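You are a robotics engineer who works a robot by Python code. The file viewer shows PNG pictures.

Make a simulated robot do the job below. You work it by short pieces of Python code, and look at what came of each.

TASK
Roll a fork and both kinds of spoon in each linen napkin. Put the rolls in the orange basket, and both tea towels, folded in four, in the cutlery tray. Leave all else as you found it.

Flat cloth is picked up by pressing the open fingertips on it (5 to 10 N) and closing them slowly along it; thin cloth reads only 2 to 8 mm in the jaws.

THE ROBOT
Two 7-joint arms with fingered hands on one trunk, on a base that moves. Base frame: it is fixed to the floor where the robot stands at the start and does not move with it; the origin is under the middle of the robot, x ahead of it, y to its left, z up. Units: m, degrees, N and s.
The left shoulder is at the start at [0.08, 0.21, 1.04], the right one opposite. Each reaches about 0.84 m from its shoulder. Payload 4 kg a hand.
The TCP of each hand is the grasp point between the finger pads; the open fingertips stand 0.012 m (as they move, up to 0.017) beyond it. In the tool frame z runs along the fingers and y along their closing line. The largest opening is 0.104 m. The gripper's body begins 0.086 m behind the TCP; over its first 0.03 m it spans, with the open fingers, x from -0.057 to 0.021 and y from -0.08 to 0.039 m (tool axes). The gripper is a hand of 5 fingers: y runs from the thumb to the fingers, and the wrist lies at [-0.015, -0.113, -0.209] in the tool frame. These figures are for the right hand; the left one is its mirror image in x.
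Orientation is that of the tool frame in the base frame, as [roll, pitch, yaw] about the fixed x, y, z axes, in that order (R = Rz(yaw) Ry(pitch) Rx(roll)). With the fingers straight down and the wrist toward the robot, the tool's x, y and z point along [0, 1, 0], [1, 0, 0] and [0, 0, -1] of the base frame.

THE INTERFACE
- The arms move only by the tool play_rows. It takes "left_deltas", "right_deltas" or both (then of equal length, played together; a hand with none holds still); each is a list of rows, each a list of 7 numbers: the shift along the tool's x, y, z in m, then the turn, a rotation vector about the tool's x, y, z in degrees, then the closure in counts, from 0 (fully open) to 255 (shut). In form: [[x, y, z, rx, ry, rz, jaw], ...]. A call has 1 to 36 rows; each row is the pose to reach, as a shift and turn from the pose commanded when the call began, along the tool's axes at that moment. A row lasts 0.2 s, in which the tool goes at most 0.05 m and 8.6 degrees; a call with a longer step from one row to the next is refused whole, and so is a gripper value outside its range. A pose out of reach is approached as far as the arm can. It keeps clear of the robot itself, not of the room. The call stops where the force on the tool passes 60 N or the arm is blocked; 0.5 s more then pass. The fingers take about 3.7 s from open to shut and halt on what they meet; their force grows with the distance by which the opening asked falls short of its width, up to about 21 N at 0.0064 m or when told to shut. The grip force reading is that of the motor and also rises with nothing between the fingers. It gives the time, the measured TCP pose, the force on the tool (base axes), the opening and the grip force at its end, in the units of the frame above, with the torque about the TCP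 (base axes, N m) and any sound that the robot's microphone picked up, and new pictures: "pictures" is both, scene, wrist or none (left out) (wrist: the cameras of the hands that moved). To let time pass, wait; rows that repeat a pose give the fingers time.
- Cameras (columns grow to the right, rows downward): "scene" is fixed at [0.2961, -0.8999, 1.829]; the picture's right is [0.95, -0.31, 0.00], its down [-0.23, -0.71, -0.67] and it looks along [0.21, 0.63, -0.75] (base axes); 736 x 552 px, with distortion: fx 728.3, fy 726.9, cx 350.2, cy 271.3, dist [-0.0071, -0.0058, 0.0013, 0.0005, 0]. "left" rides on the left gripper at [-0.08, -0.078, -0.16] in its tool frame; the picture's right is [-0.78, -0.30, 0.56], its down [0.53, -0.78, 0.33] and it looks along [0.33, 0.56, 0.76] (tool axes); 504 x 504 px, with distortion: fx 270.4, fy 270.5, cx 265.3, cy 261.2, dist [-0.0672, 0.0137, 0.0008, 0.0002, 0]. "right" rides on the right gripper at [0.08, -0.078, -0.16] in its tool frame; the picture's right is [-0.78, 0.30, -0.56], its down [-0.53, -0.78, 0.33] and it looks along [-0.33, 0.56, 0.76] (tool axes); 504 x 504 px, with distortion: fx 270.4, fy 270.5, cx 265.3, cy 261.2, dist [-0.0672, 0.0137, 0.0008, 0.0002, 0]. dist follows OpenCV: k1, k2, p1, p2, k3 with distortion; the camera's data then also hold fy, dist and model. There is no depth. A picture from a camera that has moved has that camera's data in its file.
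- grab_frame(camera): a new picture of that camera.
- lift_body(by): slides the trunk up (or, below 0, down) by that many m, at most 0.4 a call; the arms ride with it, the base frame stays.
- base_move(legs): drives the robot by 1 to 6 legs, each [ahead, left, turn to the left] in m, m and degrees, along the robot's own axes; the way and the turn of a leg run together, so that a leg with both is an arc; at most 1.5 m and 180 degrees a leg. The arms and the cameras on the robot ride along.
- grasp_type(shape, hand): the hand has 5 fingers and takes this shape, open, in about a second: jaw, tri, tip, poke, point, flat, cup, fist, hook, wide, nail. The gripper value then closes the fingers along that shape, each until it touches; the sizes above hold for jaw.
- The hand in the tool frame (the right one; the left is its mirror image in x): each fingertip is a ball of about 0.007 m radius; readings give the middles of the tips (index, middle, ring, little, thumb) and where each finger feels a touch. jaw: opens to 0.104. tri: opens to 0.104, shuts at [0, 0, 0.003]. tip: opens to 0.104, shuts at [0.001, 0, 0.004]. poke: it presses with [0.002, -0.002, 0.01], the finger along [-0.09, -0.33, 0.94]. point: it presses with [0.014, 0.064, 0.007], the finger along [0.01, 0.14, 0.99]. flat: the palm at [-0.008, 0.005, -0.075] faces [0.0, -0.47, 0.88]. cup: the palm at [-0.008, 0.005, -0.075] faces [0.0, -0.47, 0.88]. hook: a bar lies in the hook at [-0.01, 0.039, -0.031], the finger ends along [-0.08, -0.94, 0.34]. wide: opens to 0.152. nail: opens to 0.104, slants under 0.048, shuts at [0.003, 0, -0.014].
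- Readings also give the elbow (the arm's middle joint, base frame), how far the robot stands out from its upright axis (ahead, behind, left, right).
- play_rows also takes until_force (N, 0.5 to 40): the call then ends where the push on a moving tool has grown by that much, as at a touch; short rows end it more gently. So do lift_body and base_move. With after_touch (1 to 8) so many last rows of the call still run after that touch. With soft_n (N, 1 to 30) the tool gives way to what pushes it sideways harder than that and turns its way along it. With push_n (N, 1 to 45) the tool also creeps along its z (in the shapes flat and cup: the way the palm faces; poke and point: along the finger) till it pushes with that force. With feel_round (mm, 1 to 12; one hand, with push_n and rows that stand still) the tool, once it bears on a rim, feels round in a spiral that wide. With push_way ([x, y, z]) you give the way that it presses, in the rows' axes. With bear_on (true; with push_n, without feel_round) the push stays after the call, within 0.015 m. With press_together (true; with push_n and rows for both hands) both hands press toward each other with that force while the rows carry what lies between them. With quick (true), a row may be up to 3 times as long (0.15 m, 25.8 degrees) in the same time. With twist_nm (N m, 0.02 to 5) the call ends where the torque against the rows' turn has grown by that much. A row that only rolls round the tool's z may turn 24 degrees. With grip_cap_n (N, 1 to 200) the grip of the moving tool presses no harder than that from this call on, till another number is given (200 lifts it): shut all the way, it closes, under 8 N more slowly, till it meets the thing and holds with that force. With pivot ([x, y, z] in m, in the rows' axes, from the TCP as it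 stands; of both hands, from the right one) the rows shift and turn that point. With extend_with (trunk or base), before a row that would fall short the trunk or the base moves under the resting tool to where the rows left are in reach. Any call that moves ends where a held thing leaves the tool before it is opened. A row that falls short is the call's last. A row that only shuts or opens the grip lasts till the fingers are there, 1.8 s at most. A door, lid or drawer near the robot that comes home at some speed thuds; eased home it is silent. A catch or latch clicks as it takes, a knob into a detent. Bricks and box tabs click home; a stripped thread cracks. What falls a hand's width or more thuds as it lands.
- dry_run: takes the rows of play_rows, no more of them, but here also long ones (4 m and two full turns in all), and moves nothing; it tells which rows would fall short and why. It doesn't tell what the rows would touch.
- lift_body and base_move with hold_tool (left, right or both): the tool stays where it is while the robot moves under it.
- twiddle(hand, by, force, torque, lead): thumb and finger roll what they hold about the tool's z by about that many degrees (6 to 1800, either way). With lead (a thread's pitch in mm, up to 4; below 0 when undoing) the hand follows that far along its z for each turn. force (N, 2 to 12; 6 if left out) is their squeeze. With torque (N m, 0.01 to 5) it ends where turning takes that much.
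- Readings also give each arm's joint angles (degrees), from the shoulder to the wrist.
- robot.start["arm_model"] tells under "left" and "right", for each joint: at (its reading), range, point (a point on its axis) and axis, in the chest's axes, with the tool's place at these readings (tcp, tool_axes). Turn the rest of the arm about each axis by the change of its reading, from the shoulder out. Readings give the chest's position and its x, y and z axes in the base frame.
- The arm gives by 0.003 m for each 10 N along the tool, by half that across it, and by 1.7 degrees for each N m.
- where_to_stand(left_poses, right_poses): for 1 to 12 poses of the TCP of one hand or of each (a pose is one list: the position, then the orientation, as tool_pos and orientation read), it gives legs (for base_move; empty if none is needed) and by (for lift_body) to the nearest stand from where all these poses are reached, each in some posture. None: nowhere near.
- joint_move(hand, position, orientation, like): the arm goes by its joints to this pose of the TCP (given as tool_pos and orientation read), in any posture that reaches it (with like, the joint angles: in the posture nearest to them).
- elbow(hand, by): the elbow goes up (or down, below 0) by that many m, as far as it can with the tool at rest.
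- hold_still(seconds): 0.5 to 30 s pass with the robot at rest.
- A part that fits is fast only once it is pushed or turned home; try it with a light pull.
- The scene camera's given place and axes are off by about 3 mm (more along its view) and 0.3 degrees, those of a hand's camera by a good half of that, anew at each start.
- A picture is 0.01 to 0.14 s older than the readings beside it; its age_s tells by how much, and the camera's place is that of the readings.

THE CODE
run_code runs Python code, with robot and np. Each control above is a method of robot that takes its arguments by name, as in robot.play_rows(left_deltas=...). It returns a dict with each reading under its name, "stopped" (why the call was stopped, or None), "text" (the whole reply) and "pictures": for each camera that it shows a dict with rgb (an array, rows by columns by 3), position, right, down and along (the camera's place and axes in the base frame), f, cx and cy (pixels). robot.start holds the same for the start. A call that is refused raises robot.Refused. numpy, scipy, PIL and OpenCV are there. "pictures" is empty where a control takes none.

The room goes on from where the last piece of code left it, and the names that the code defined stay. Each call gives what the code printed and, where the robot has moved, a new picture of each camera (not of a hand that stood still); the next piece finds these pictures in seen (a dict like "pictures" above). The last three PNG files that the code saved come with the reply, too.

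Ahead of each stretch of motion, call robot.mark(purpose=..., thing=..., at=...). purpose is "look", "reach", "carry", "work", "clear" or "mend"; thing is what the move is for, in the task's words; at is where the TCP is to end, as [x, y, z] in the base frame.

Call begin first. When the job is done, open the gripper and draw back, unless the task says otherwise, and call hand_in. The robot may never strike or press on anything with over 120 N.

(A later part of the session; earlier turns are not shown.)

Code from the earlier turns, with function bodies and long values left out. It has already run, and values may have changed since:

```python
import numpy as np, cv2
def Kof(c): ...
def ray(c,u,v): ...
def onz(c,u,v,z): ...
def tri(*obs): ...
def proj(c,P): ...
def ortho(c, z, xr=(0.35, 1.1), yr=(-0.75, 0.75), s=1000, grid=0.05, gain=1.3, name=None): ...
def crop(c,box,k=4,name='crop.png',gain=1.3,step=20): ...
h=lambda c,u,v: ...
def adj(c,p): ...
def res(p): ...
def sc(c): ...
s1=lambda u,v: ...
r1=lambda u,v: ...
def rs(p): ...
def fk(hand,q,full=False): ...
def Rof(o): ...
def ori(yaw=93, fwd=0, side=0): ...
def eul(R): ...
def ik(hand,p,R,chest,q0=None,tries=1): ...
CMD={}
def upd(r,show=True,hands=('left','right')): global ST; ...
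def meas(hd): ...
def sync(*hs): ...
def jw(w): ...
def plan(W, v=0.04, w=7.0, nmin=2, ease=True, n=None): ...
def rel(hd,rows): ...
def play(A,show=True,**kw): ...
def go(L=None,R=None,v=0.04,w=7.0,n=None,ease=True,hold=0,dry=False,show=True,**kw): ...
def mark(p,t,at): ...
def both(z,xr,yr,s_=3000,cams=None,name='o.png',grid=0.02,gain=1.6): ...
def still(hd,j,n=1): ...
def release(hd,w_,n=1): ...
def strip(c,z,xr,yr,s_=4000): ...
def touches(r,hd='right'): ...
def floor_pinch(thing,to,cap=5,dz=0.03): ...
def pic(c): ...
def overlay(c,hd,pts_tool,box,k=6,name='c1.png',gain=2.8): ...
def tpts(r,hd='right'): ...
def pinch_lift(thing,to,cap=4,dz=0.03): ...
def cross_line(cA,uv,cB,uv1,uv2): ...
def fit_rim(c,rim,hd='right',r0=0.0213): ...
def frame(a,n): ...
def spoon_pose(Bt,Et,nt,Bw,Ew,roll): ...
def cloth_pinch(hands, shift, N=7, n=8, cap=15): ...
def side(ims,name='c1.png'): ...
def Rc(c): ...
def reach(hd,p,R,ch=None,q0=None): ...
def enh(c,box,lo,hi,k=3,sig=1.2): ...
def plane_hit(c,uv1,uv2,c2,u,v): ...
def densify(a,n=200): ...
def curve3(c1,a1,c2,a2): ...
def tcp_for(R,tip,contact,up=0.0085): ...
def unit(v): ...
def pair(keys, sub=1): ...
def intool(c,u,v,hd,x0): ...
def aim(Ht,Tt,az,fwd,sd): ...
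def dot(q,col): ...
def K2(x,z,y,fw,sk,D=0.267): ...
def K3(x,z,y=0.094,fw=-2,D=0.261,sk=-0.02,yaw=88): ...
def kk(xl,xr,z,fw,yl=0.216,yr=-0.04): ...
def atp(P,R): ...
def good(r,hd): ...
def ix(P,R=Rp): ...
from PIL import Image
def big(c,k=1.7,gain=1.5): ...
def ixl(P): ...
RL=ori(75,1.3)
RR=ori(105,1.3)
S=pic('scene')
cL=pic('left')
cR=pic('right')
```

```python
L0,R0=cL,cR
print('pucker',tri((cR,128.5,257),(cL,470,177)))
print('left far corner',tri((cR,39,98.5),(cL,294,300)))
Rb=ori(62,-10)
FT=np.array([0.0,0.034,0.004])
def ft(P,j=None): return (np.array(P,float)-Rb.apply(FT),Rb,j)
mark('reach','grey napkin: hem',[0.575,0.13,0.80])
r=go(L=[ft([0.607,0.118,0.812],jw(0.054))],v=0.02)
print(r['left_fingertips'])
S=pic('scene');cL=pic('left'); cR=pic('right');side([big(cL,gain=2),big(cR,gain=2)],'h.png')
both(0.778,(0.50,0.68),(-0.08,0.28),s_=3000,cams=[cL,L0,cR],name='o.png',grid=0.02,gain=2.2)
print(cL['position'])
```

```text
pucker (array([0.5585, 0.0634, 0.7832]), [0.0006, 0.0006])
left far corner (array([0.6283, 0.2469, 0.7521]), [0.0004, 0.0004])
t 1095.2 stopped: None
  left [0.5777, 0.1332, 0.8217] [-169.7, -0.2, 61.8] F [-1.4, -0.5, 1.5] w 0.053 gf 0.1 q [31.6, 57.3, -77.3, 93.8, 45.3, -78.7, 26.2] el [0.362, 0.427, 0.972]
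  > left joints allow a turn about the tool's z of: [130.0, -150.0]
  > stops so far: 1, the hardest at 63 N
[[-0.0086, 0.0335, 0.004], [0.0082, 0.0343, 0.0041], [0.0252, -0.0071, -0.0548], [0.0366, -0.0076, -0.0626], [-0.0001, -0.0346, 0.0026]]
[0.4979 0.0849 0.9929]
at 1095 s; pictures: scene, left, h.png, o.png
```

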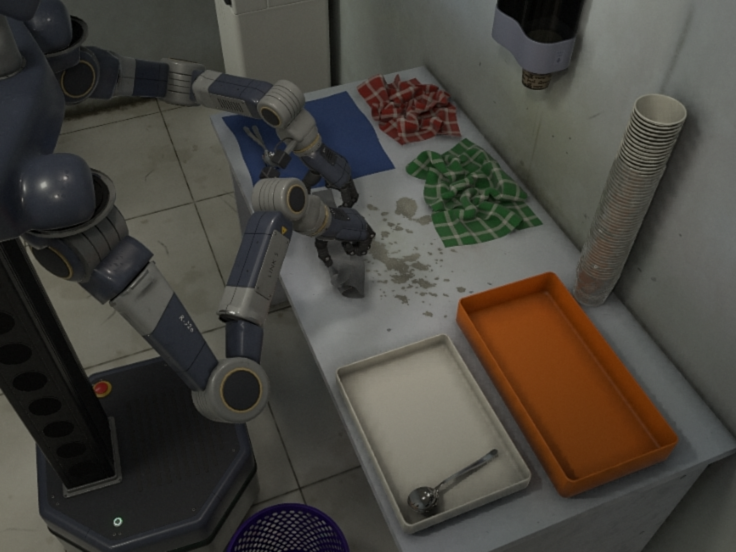

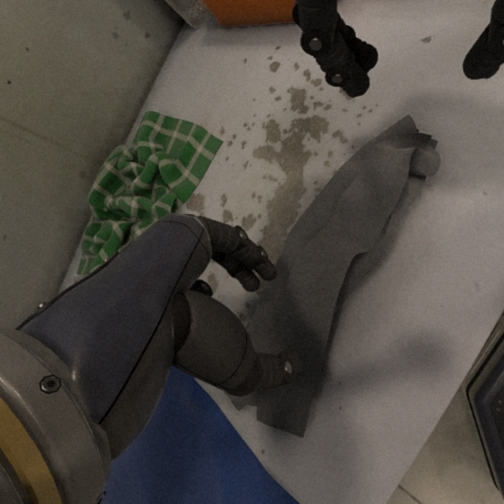

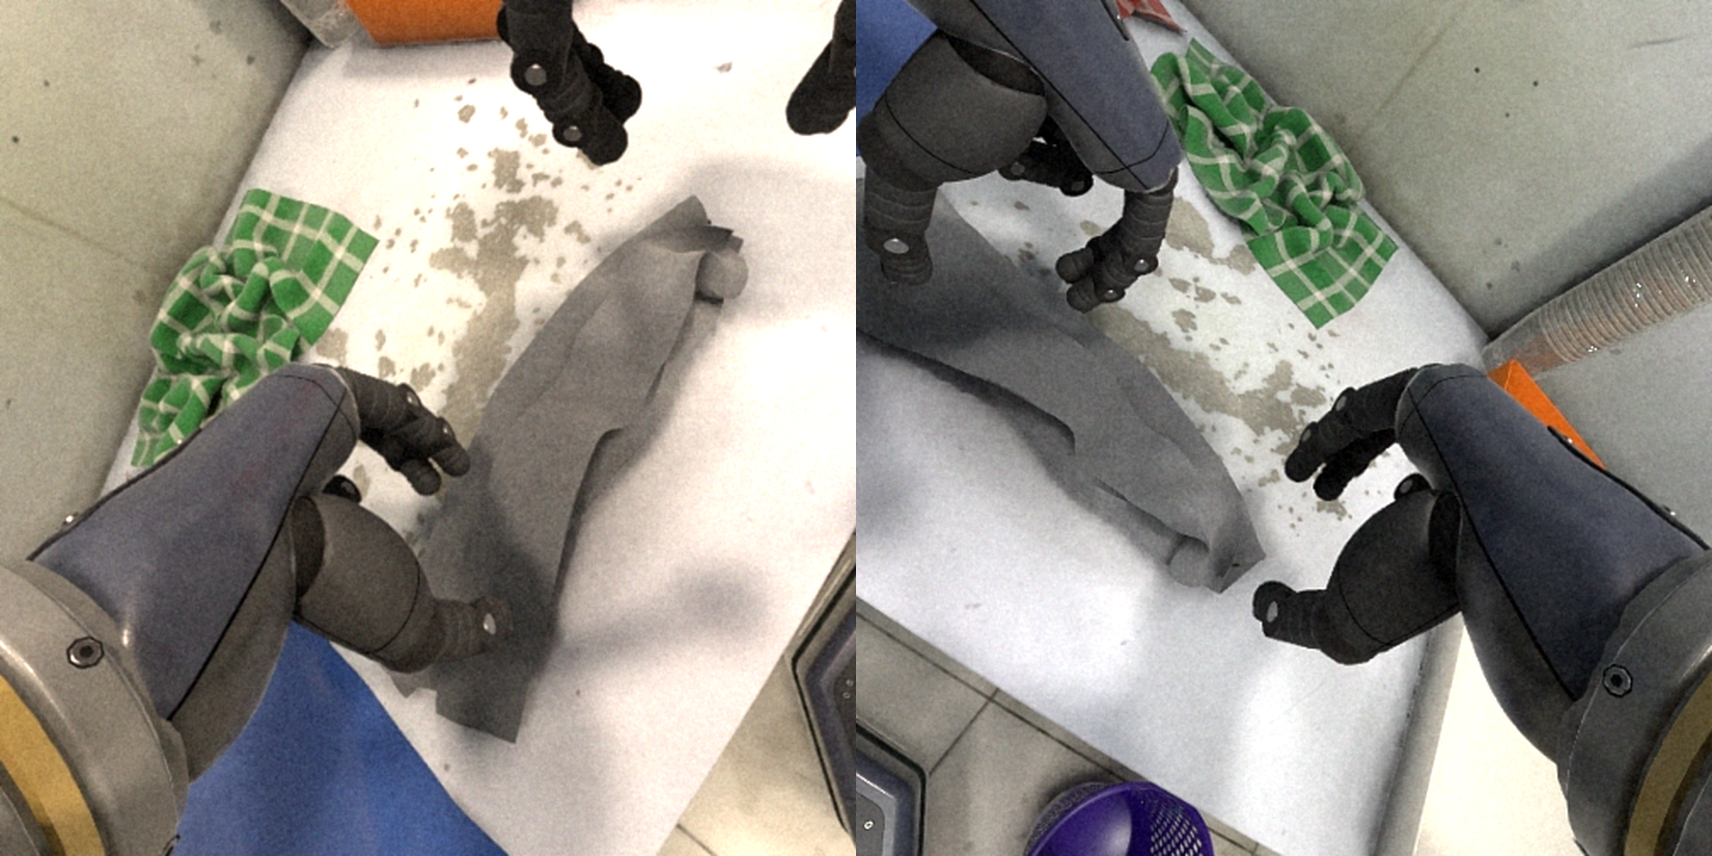

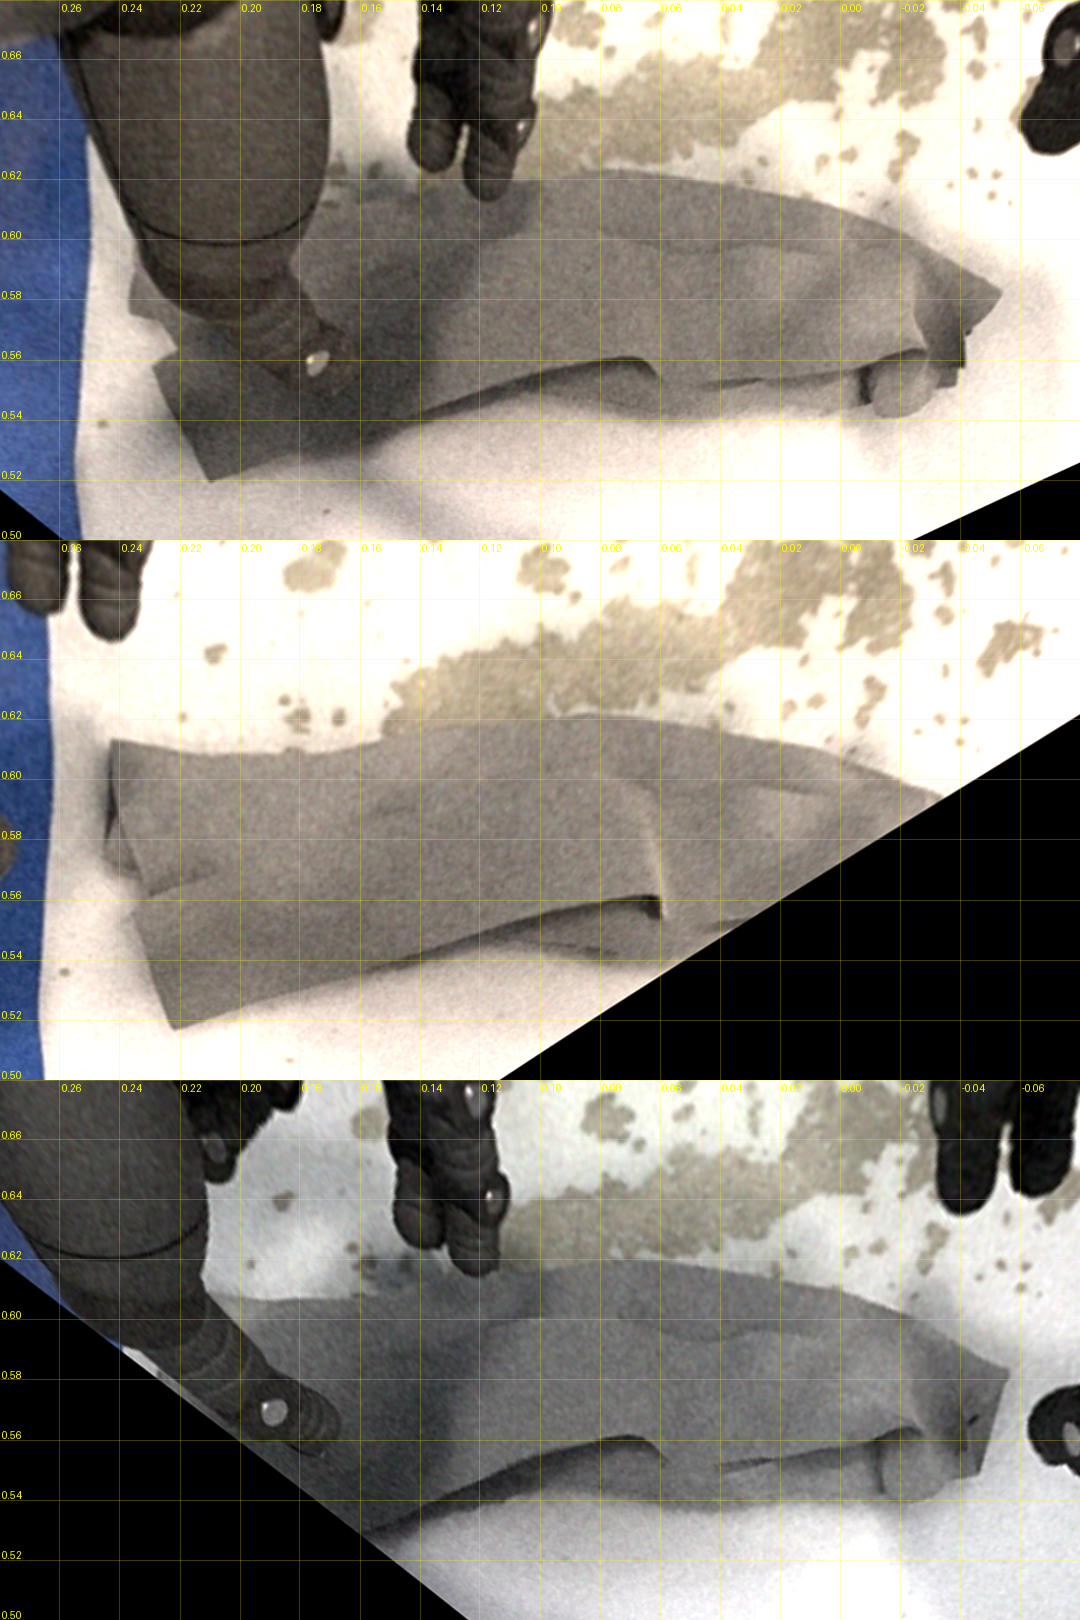

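```python
def look2(name='h.png'):
    global S,cL,cR
    S=pic('scene');cL=pic('left'); cR=pic('right')
def sub(c,box,k=4,gain=2.3):
    a=np.clip(c['rgb'][box[1]:box[3],box[0]:box[2]].astype(float)*gain,0,255).astype(np.uint8)
    return Image.fromarray(a).resize((a.shape[1]*k,a.shape[0]*k),Image.LANCZOS)
Rprev=cR
r=go(L=[ft([0.600,0.117,0.787])],v=0.008)
look2();side([sub(cL,(200,200,400,420)),sub(cR,(0,100,200,320))],'h.png')
```

```text
t 1096.7 stopped: None
  left [0.5704, 0.1327, 0.7961] [-169.7, -0.1, 61.9] F [0.1, -0.9, 0.9] w 0.053 gf 0.0 q [33.1, 53.8, -80.0, 93.8, 42.0, -76.2, 26.1] el [0.349, 0.427, 0.958]
  > left joints allow a turn about the tool's z of: [130.0, -160.0]
  > stops so far: 1, the hardest at 63 N
at 1097 s; pictures: scene, left, h.png
```

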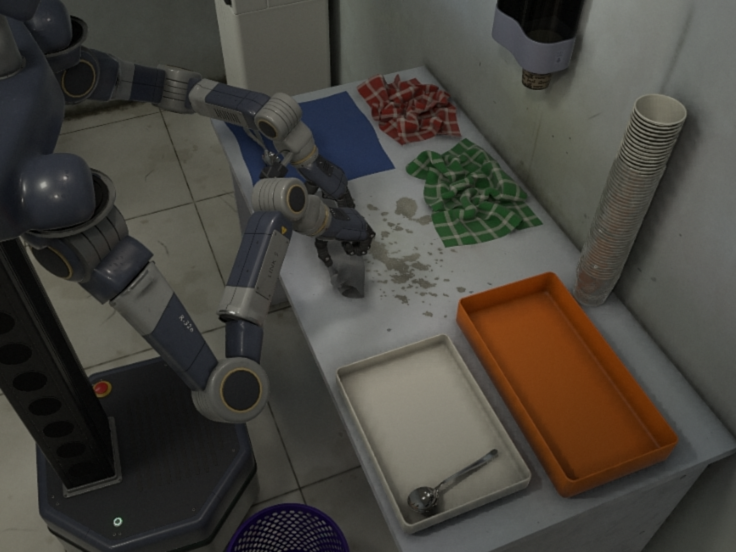

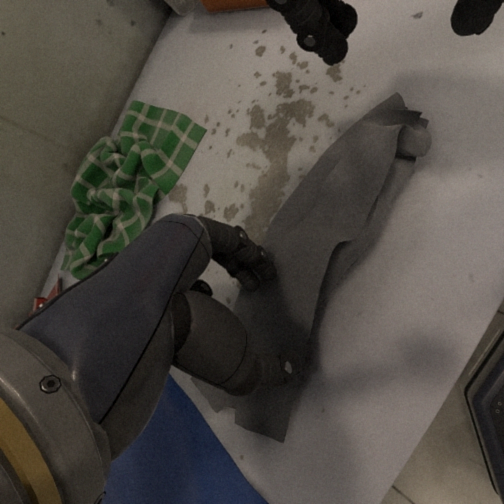

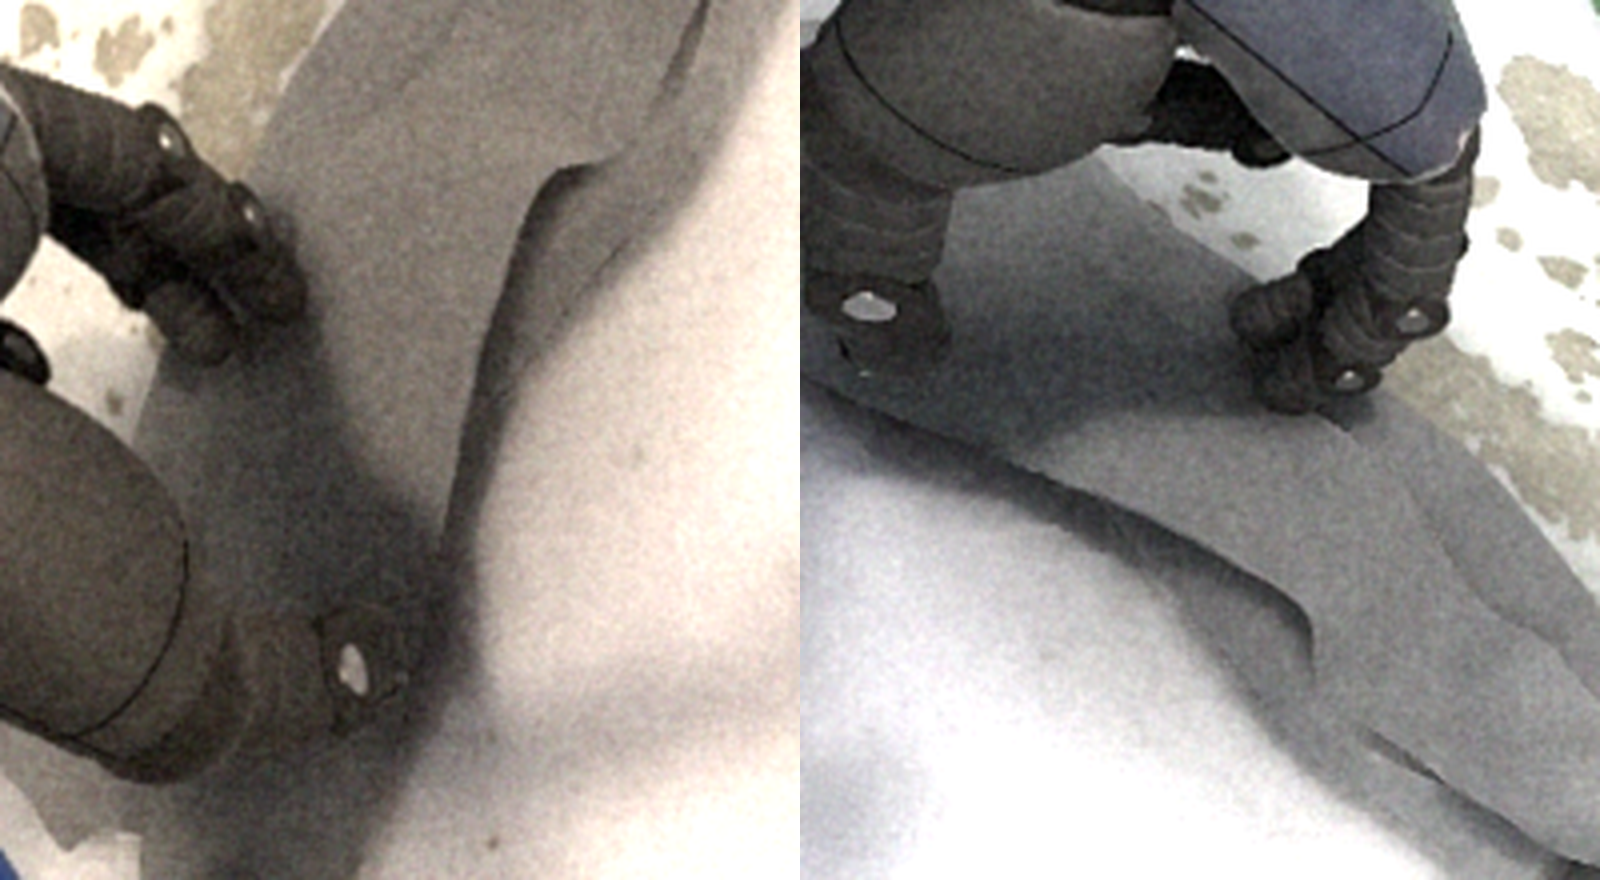

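```python
R1=cR
r=go(L=[ft([0.599,0.117,0.7835])],v=0.004,show=False)
look2();side([sub(Rprev,(60,160,170,290),5,2.6),sub(R1,(60,160,170,290),5,2.6),sub(cR,(60,160,170,290),5,2.6)],'h.png')
print(r['left_tool_pos'],r['left_contact_force'],r['left_fingertips'][:2])
```

```text
[0.5699, 0.1323, 0.793] [0.4, -1.4, 0.5] [[-0.0086, 0.0335, 0.004], [0.0082, 0.0343, 0.0041]]
at 1100 s; pictures: scene, left, h.png
```

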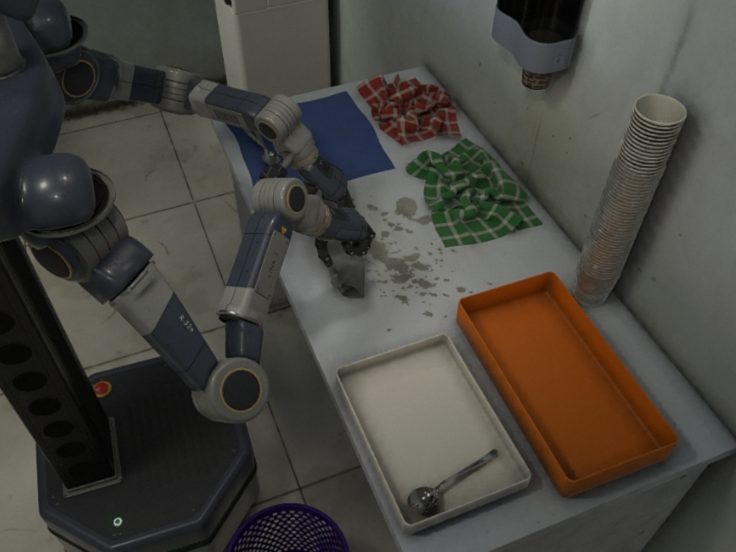

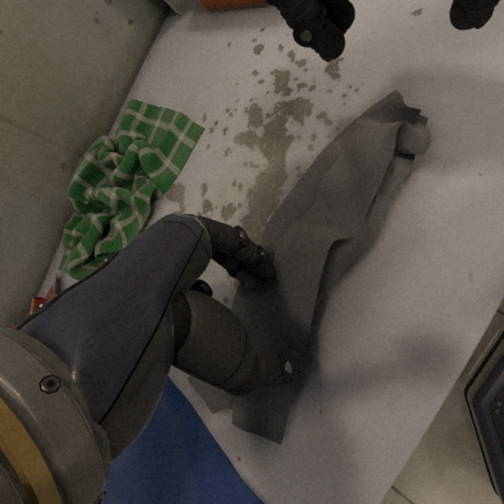

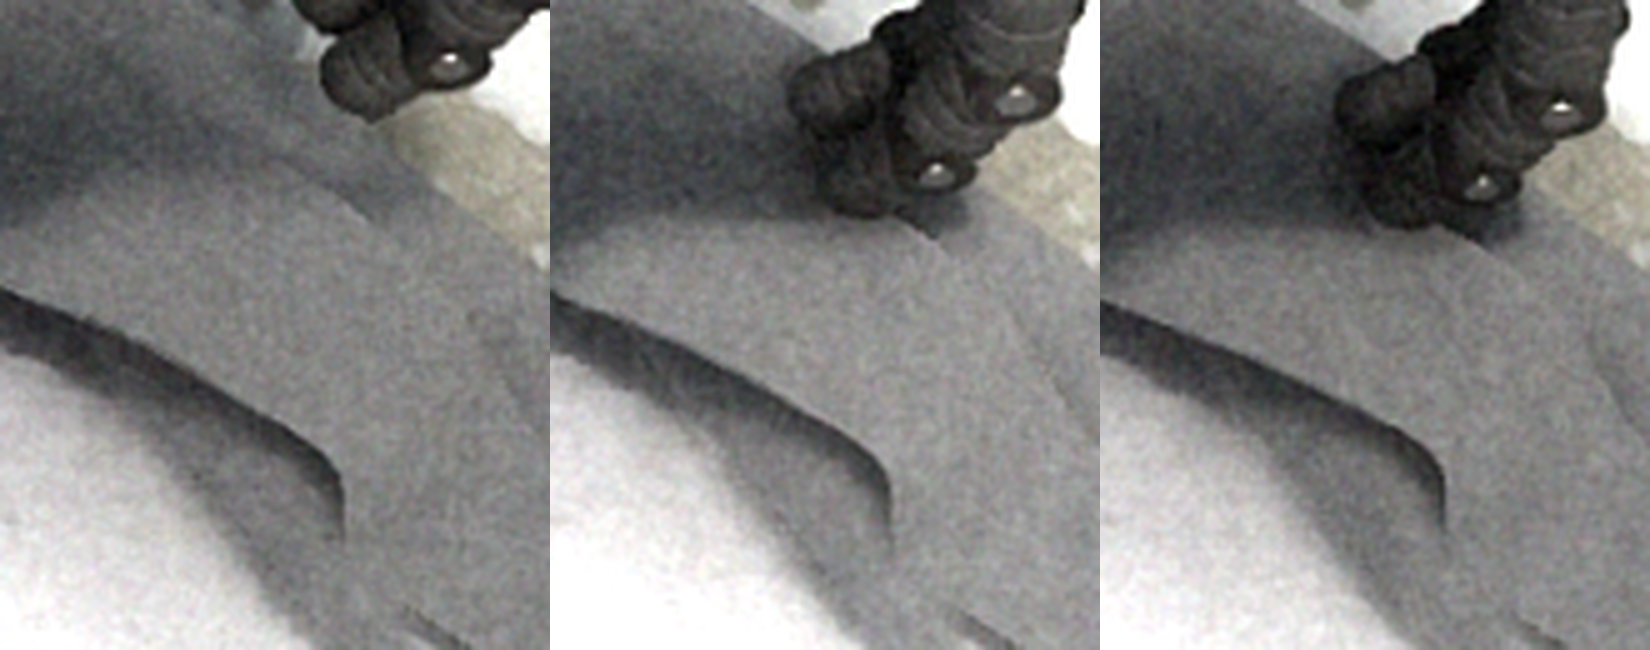

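```python
R1=cR
mark('work','grey napkin: stroke the hem over',[0.49,0.13,0.775])
r=go(L=[ft([0.577,0.117,0.782])],v=0.005,show=False)
look2();side([sub(R1,(0,100,250,370),3,2.5),sub(cR,(0,100,250,370),3,2.5)],'h.png')
both(0.775,(0.48,0.66),(-0.08,0.28),s_=3000,cams=[cL,cR],name='o.png',grid=0.02,gain=2.2)
print(r['left_tool_pos'],r['left_contact_force'],r['left_fingertips'][:2])
```

```text
[0.5478, 0.1318, 0.7912] [-0.7, 0.6, 2.2] [[-0.0086, 0.0335, 0.004], [0.0082, 0.0343, 0.0041]]
at 1102 s; pictures: scene, left, h.png, o.png
```

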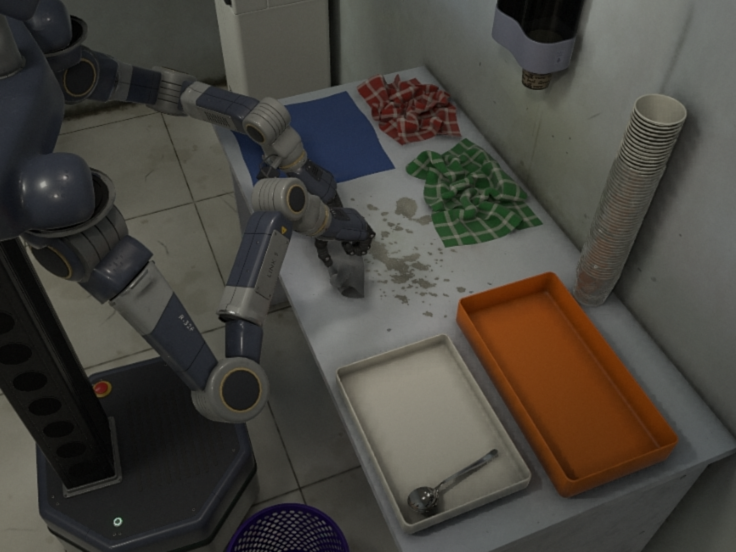

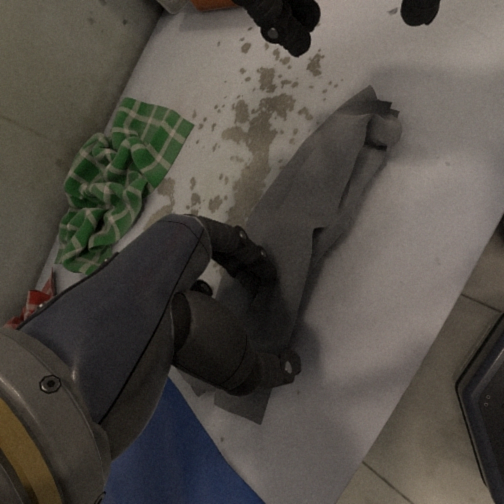

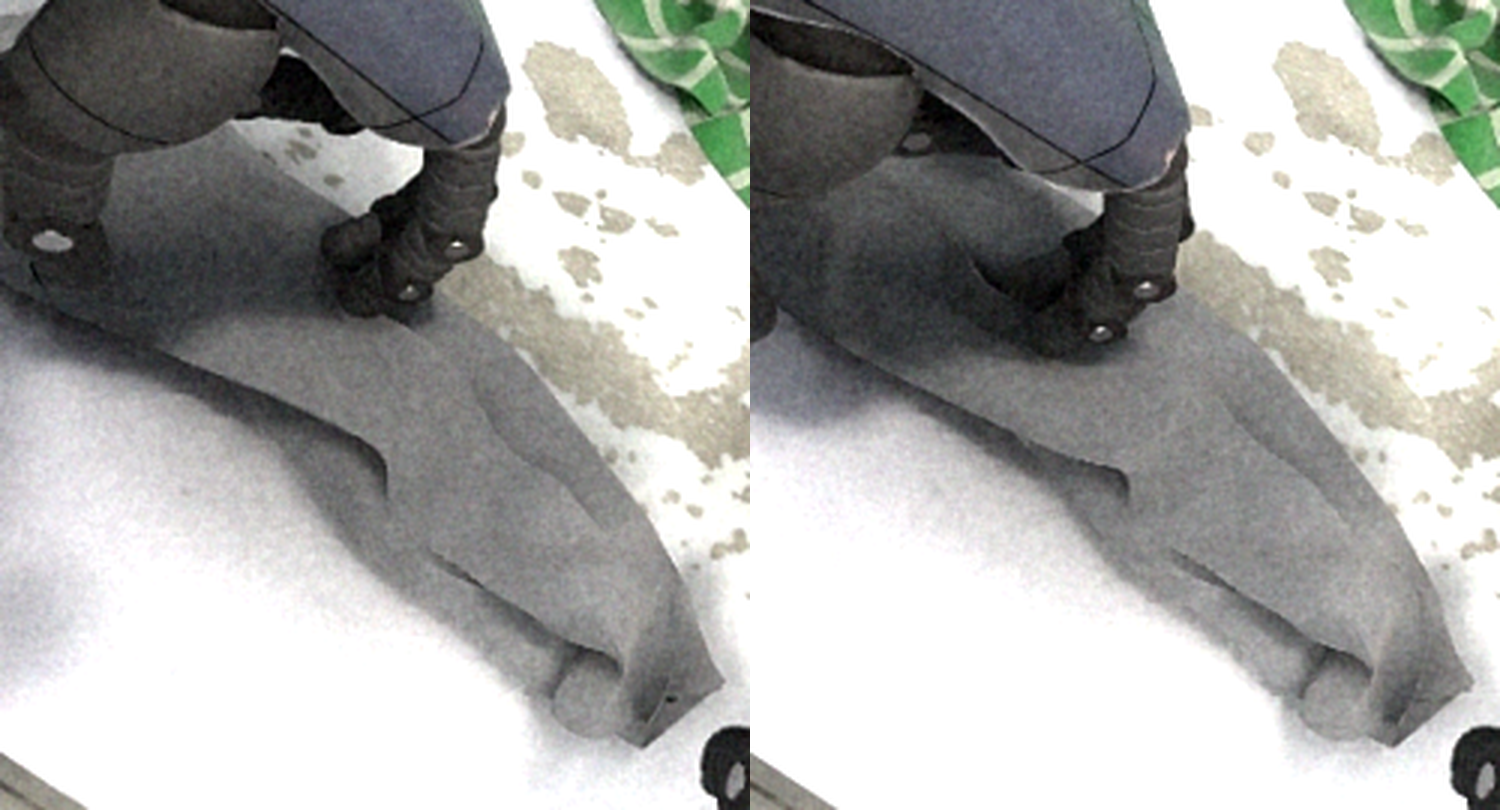

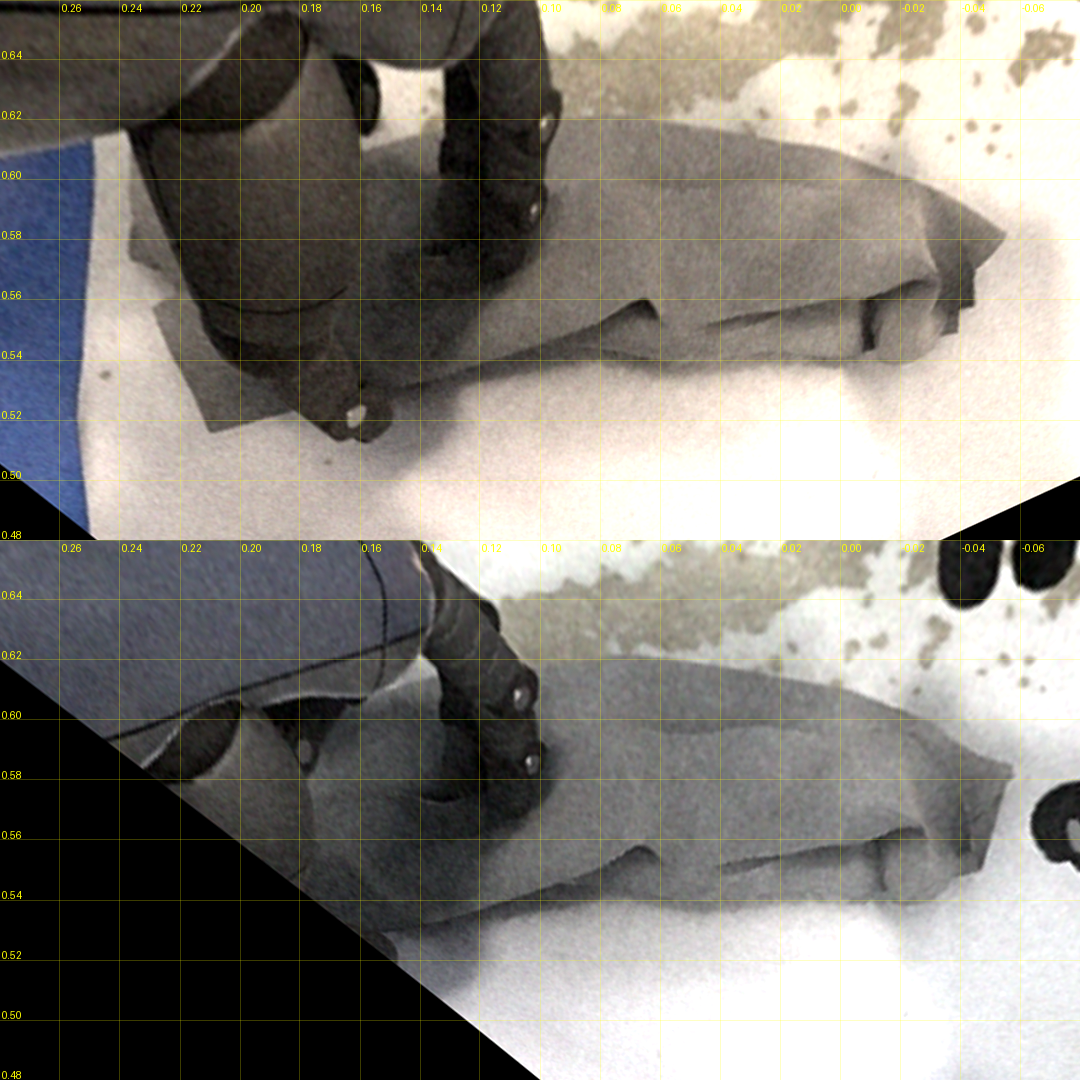

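```python
R1=cR
r=go(L=[ft([0.560,0.117,0.780]),ft([0.546,0.117,0.773]),ft([0.535,0.117,0.766])],v=0.005,show=False)
look2();side([sub(R1,(0,100,250,370),3,2.5),sub(cR,(0,100,250,370),3,2.5)],'h.png')
both(0.765,(0.46,0.66),(-0.08,0.28),s_=3000,cams=[cL,cR],name='o.png',grid=0.02,gain=2.2)
print(r['left_tool_pos'],r['left_contact_force'],r['left_fingertips'][:2])
```

```text
[0.5056, 0.132, 0.7753] [-0.5, -0.8, 2.0] [[-0.0086, 0.0335, 0.004], [0.0082, 0.0343, 0.0041]]
at 1105 s; pictures: scene, left, h.png, o.png
```

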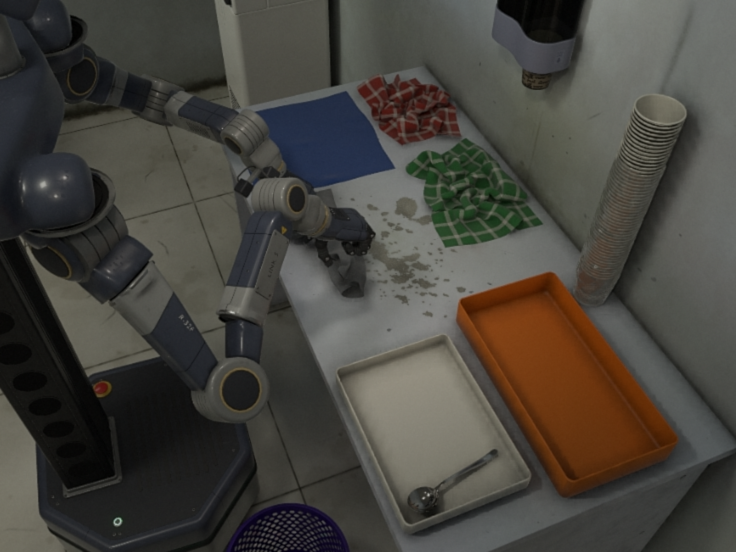

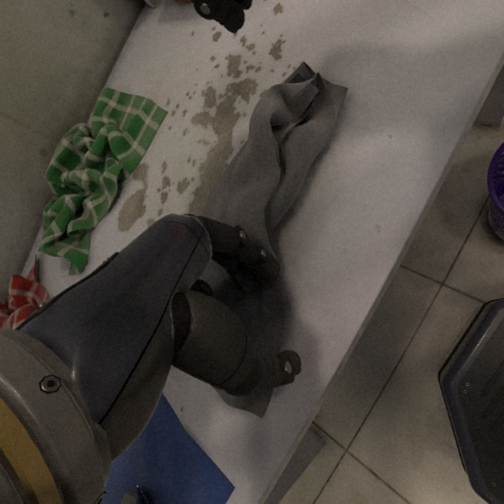

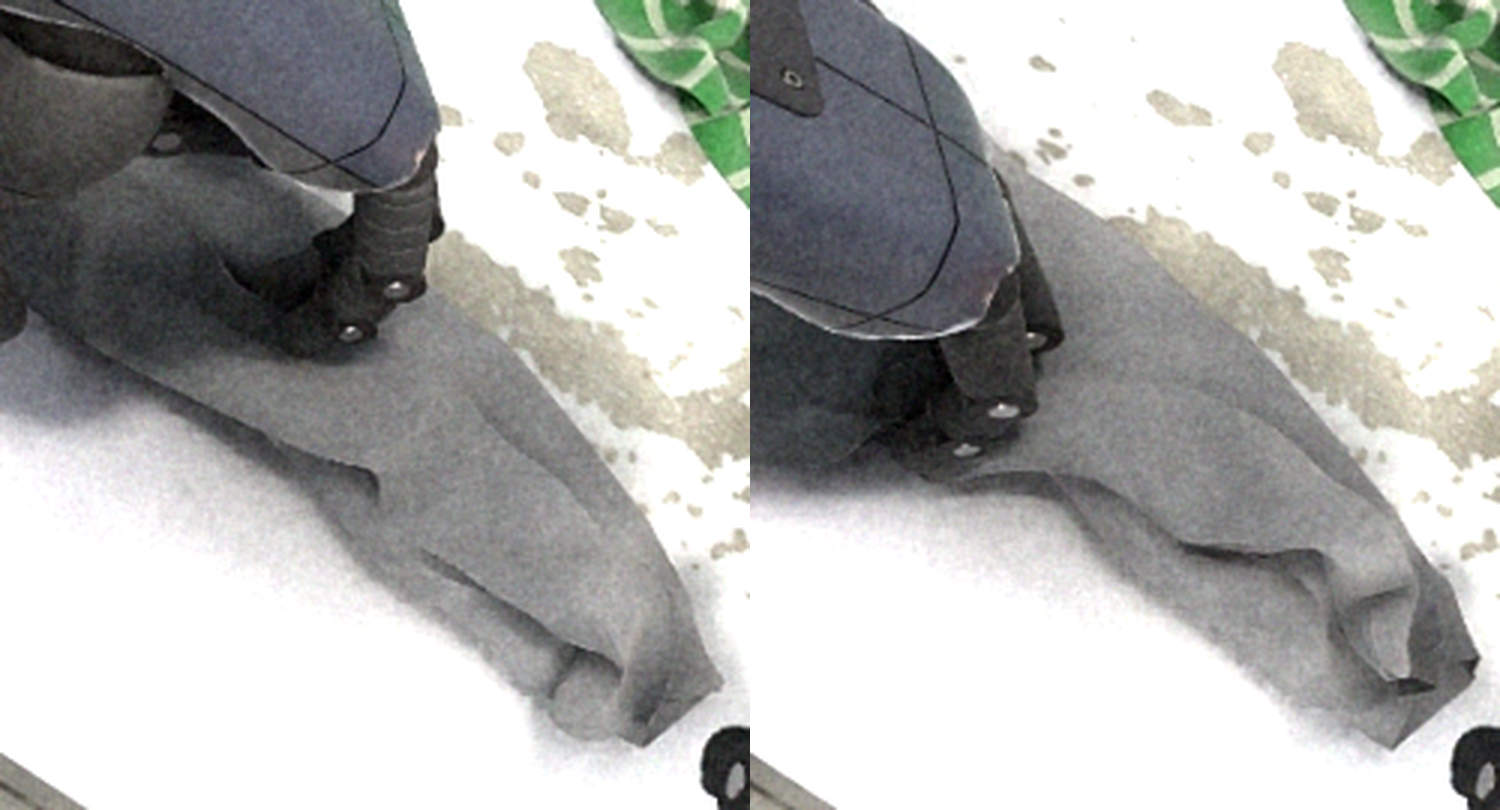

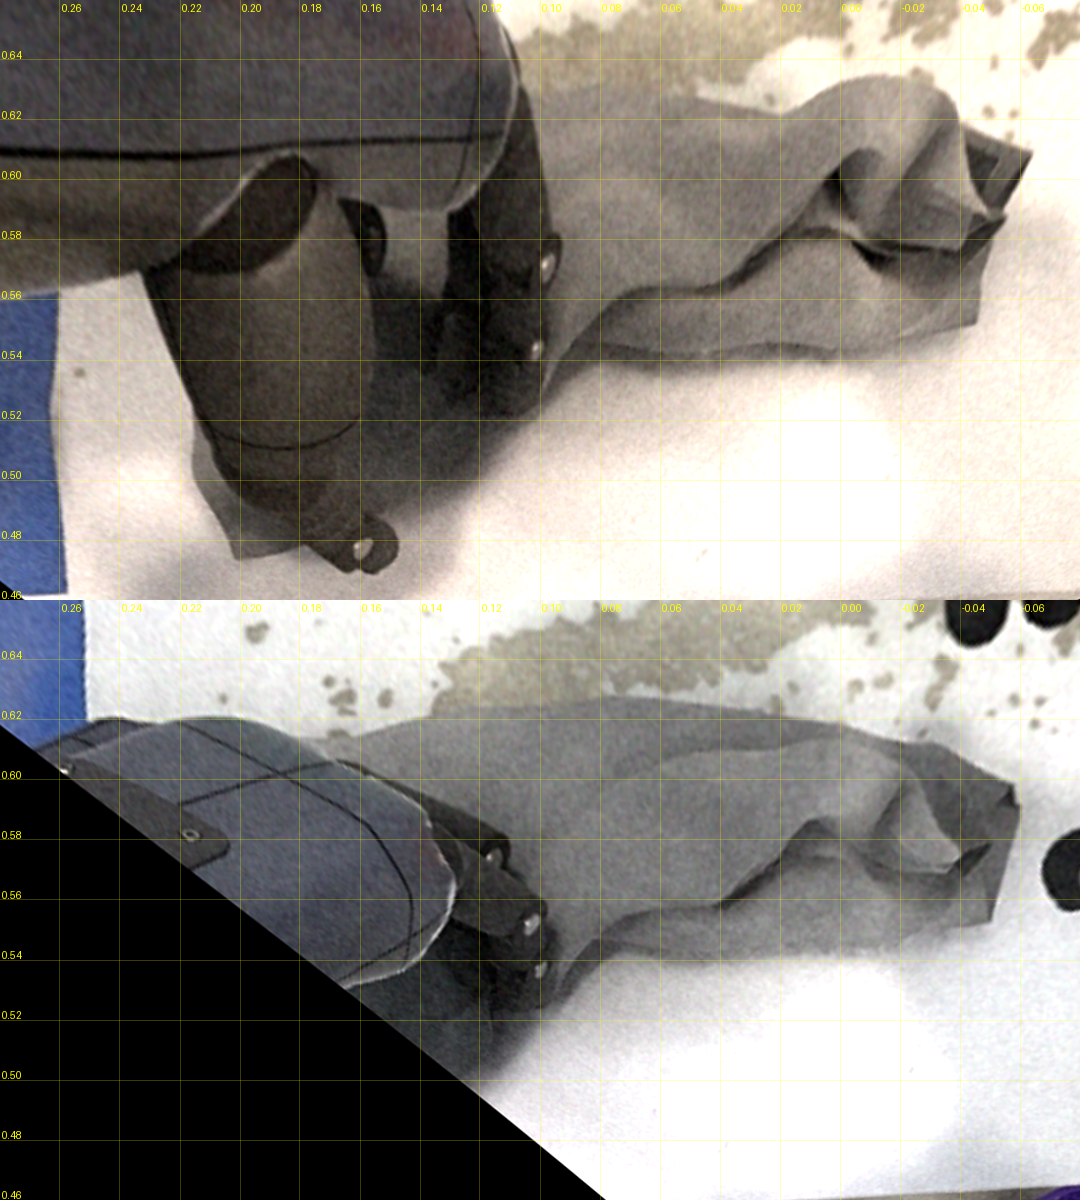

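```python
r=go(L=[ft([0.52,0.117,0.7635]),ft([0.495,0.117,0.7635])],v=0.006,show=False)
mark('clear','grey napkin',[0.575,0.24,0.85])
r=go(L=[ft([0.492,0.122,0.79]),(np.array([0.52,0.19,0.84]),ori(66,-3),jw(0.05)),(np.array([0.585,0.24,0.85]),ori(72,1.3),jw(0.046))],v=0.025)
look2();side([sub(cL,(250,60,504,420),3,2.3),sub(cR,(0,60,260,420),3,2.5)],'h.png')
both(0.768,(0.44,0.66),(-0.08,0.28),s_=2800,cams=[cL,cR,S],name='o.png',grid=0.02,gain=2.1)
```

```text
t 1109.1 stopped: None
  left [0.5853, 0.2396, 0.85] [178.6, 0.1, 71.8] F [-1.3, 0.8, 0.5] w 0.0462 gf 0.0 q [56.6, 52.7, -79.8, 106.7, 40.9, -72.3, 22.7] el [0.273, 0.488, 0.954]
  > left joints allow a turn about the tool's z of: [190.0, -70.0]
  > stops so far: 1, the hardest at 63 N
at 1109 s; pictures: scene, left, h.png, o.png
```

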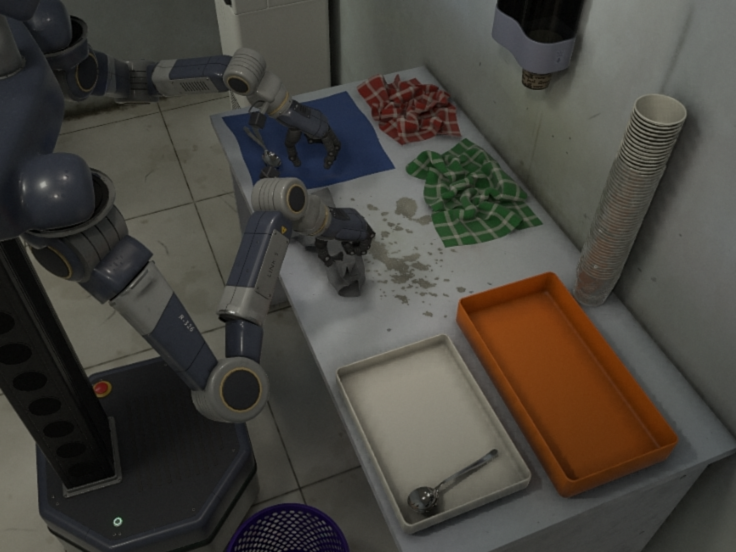

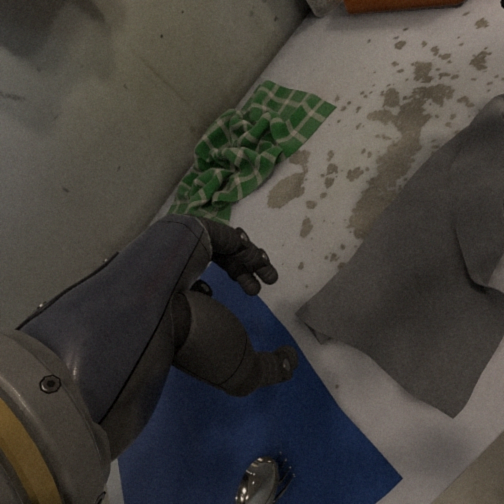

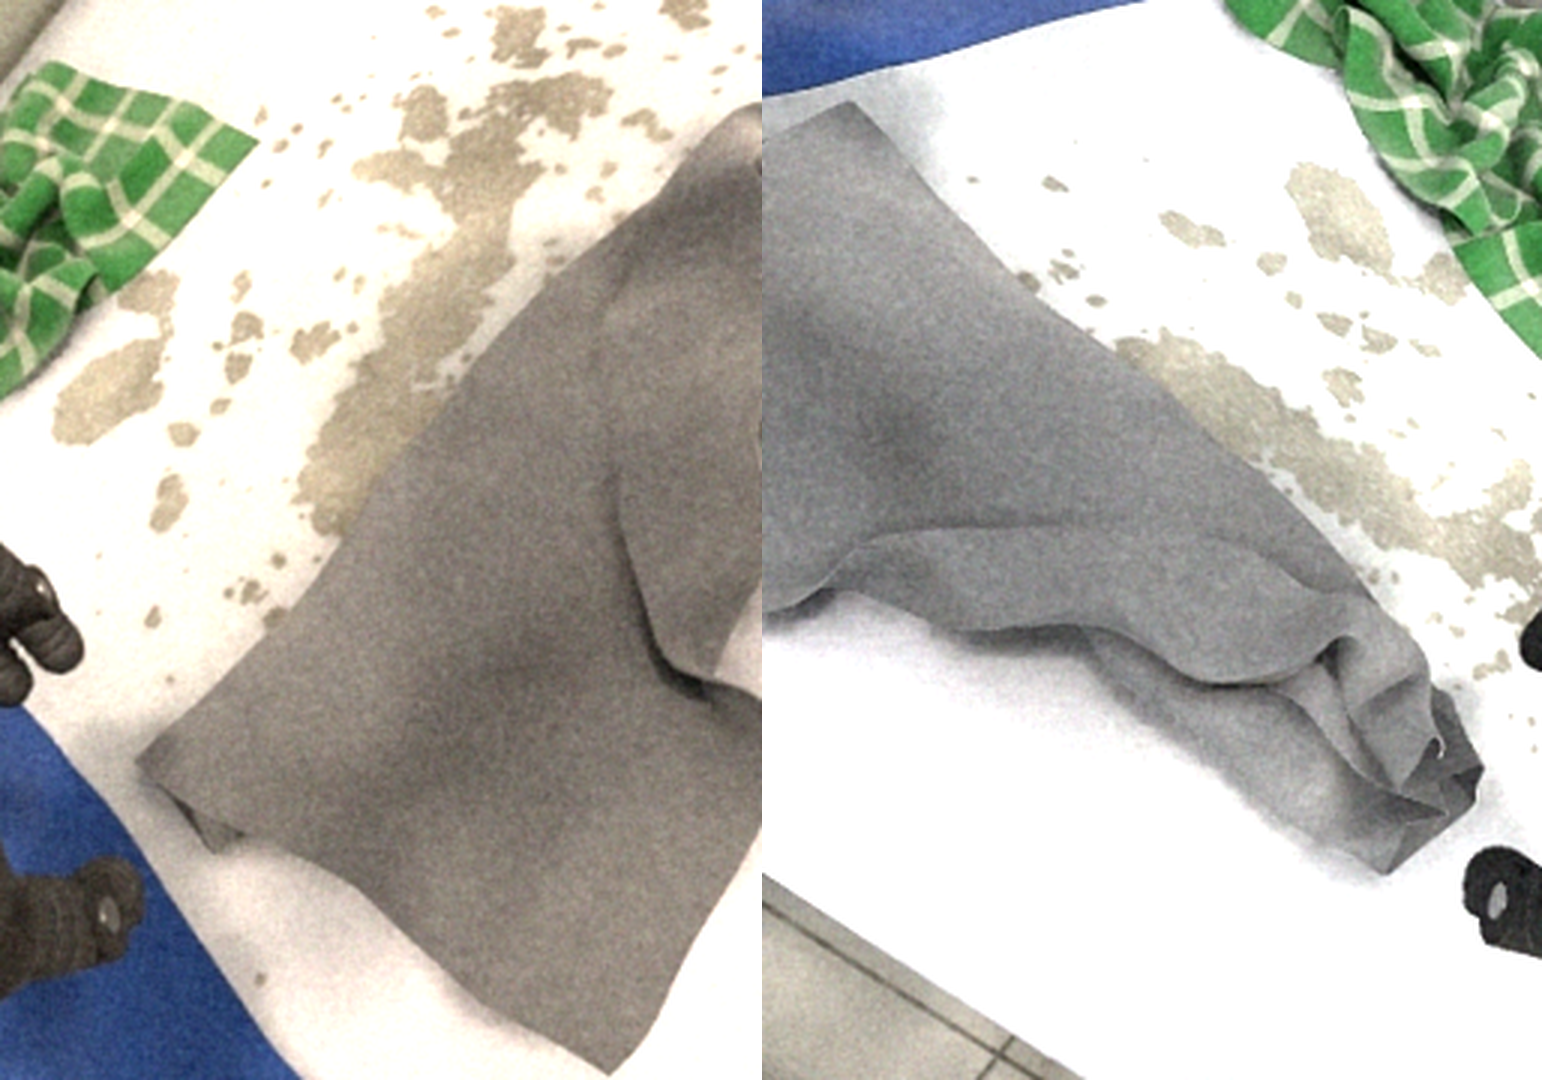

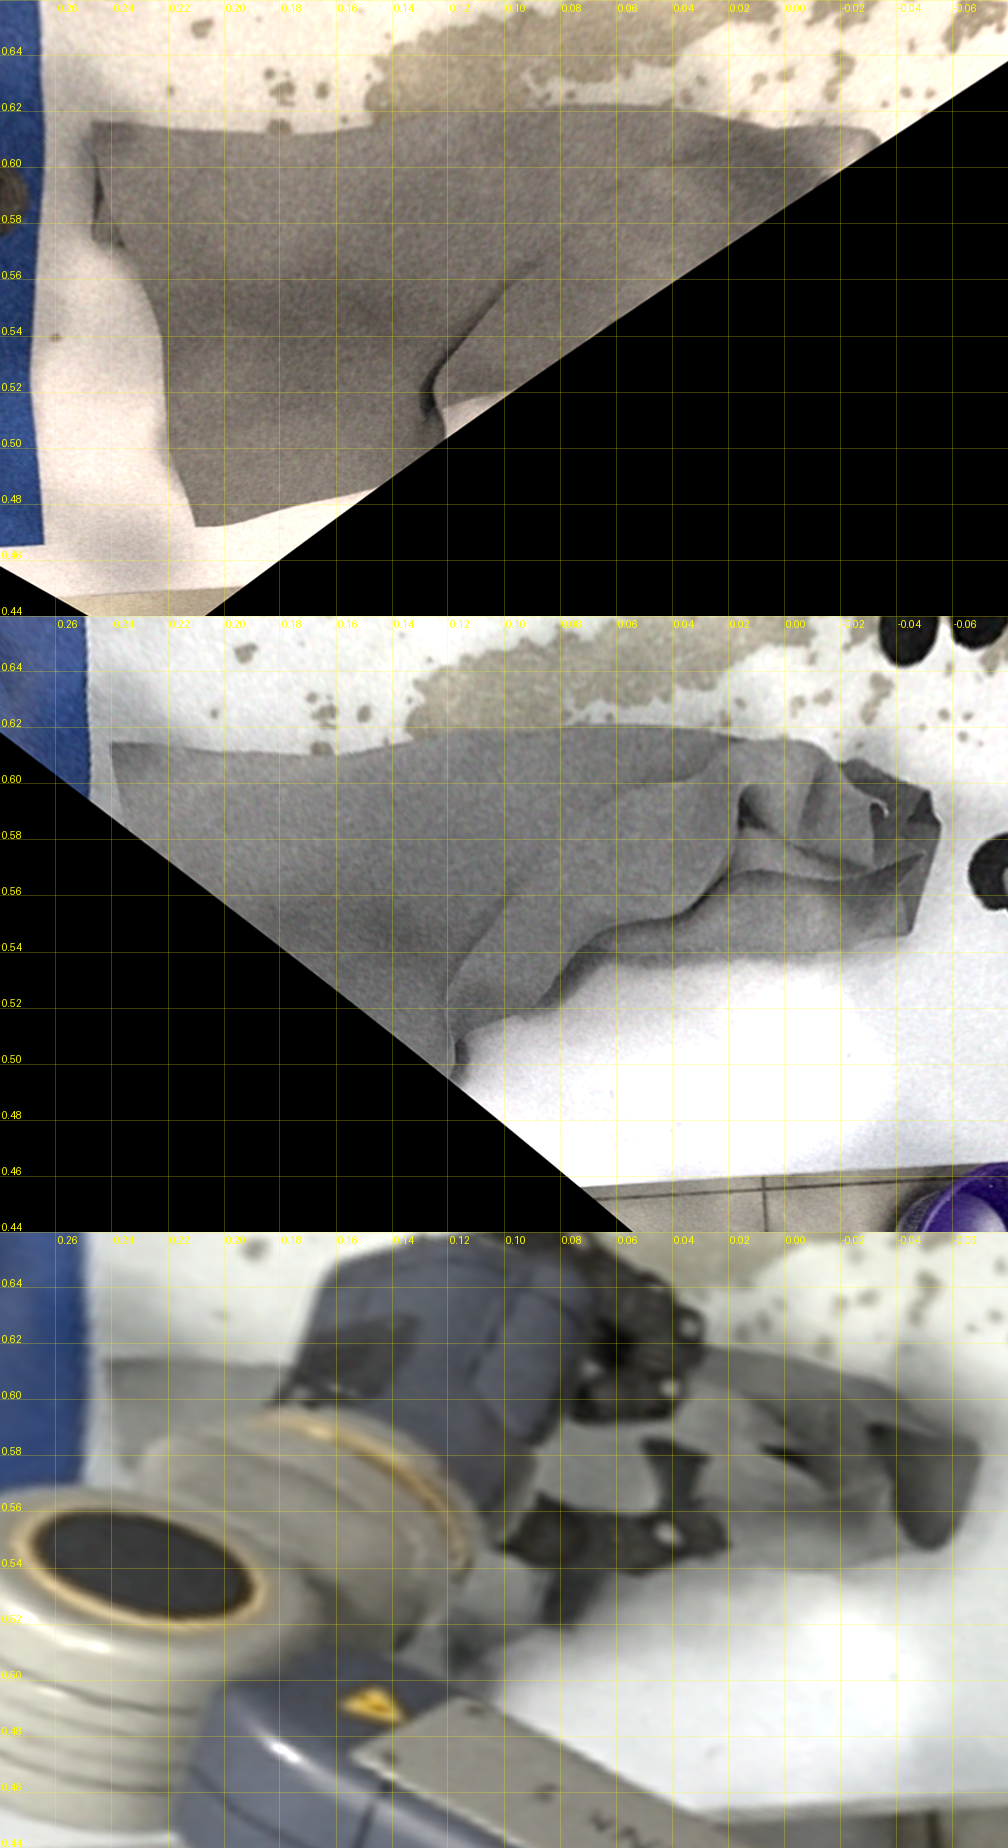

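```python
crop(cR,(110,200,260,370),k=7,name='a.png',gain=2.5,step=10)
crop(S,(315,245,385,305),k=14,name='c.png',gain=2.1,step=5)
```

```text
at 1109 s; pictures: a.png, c.png
```

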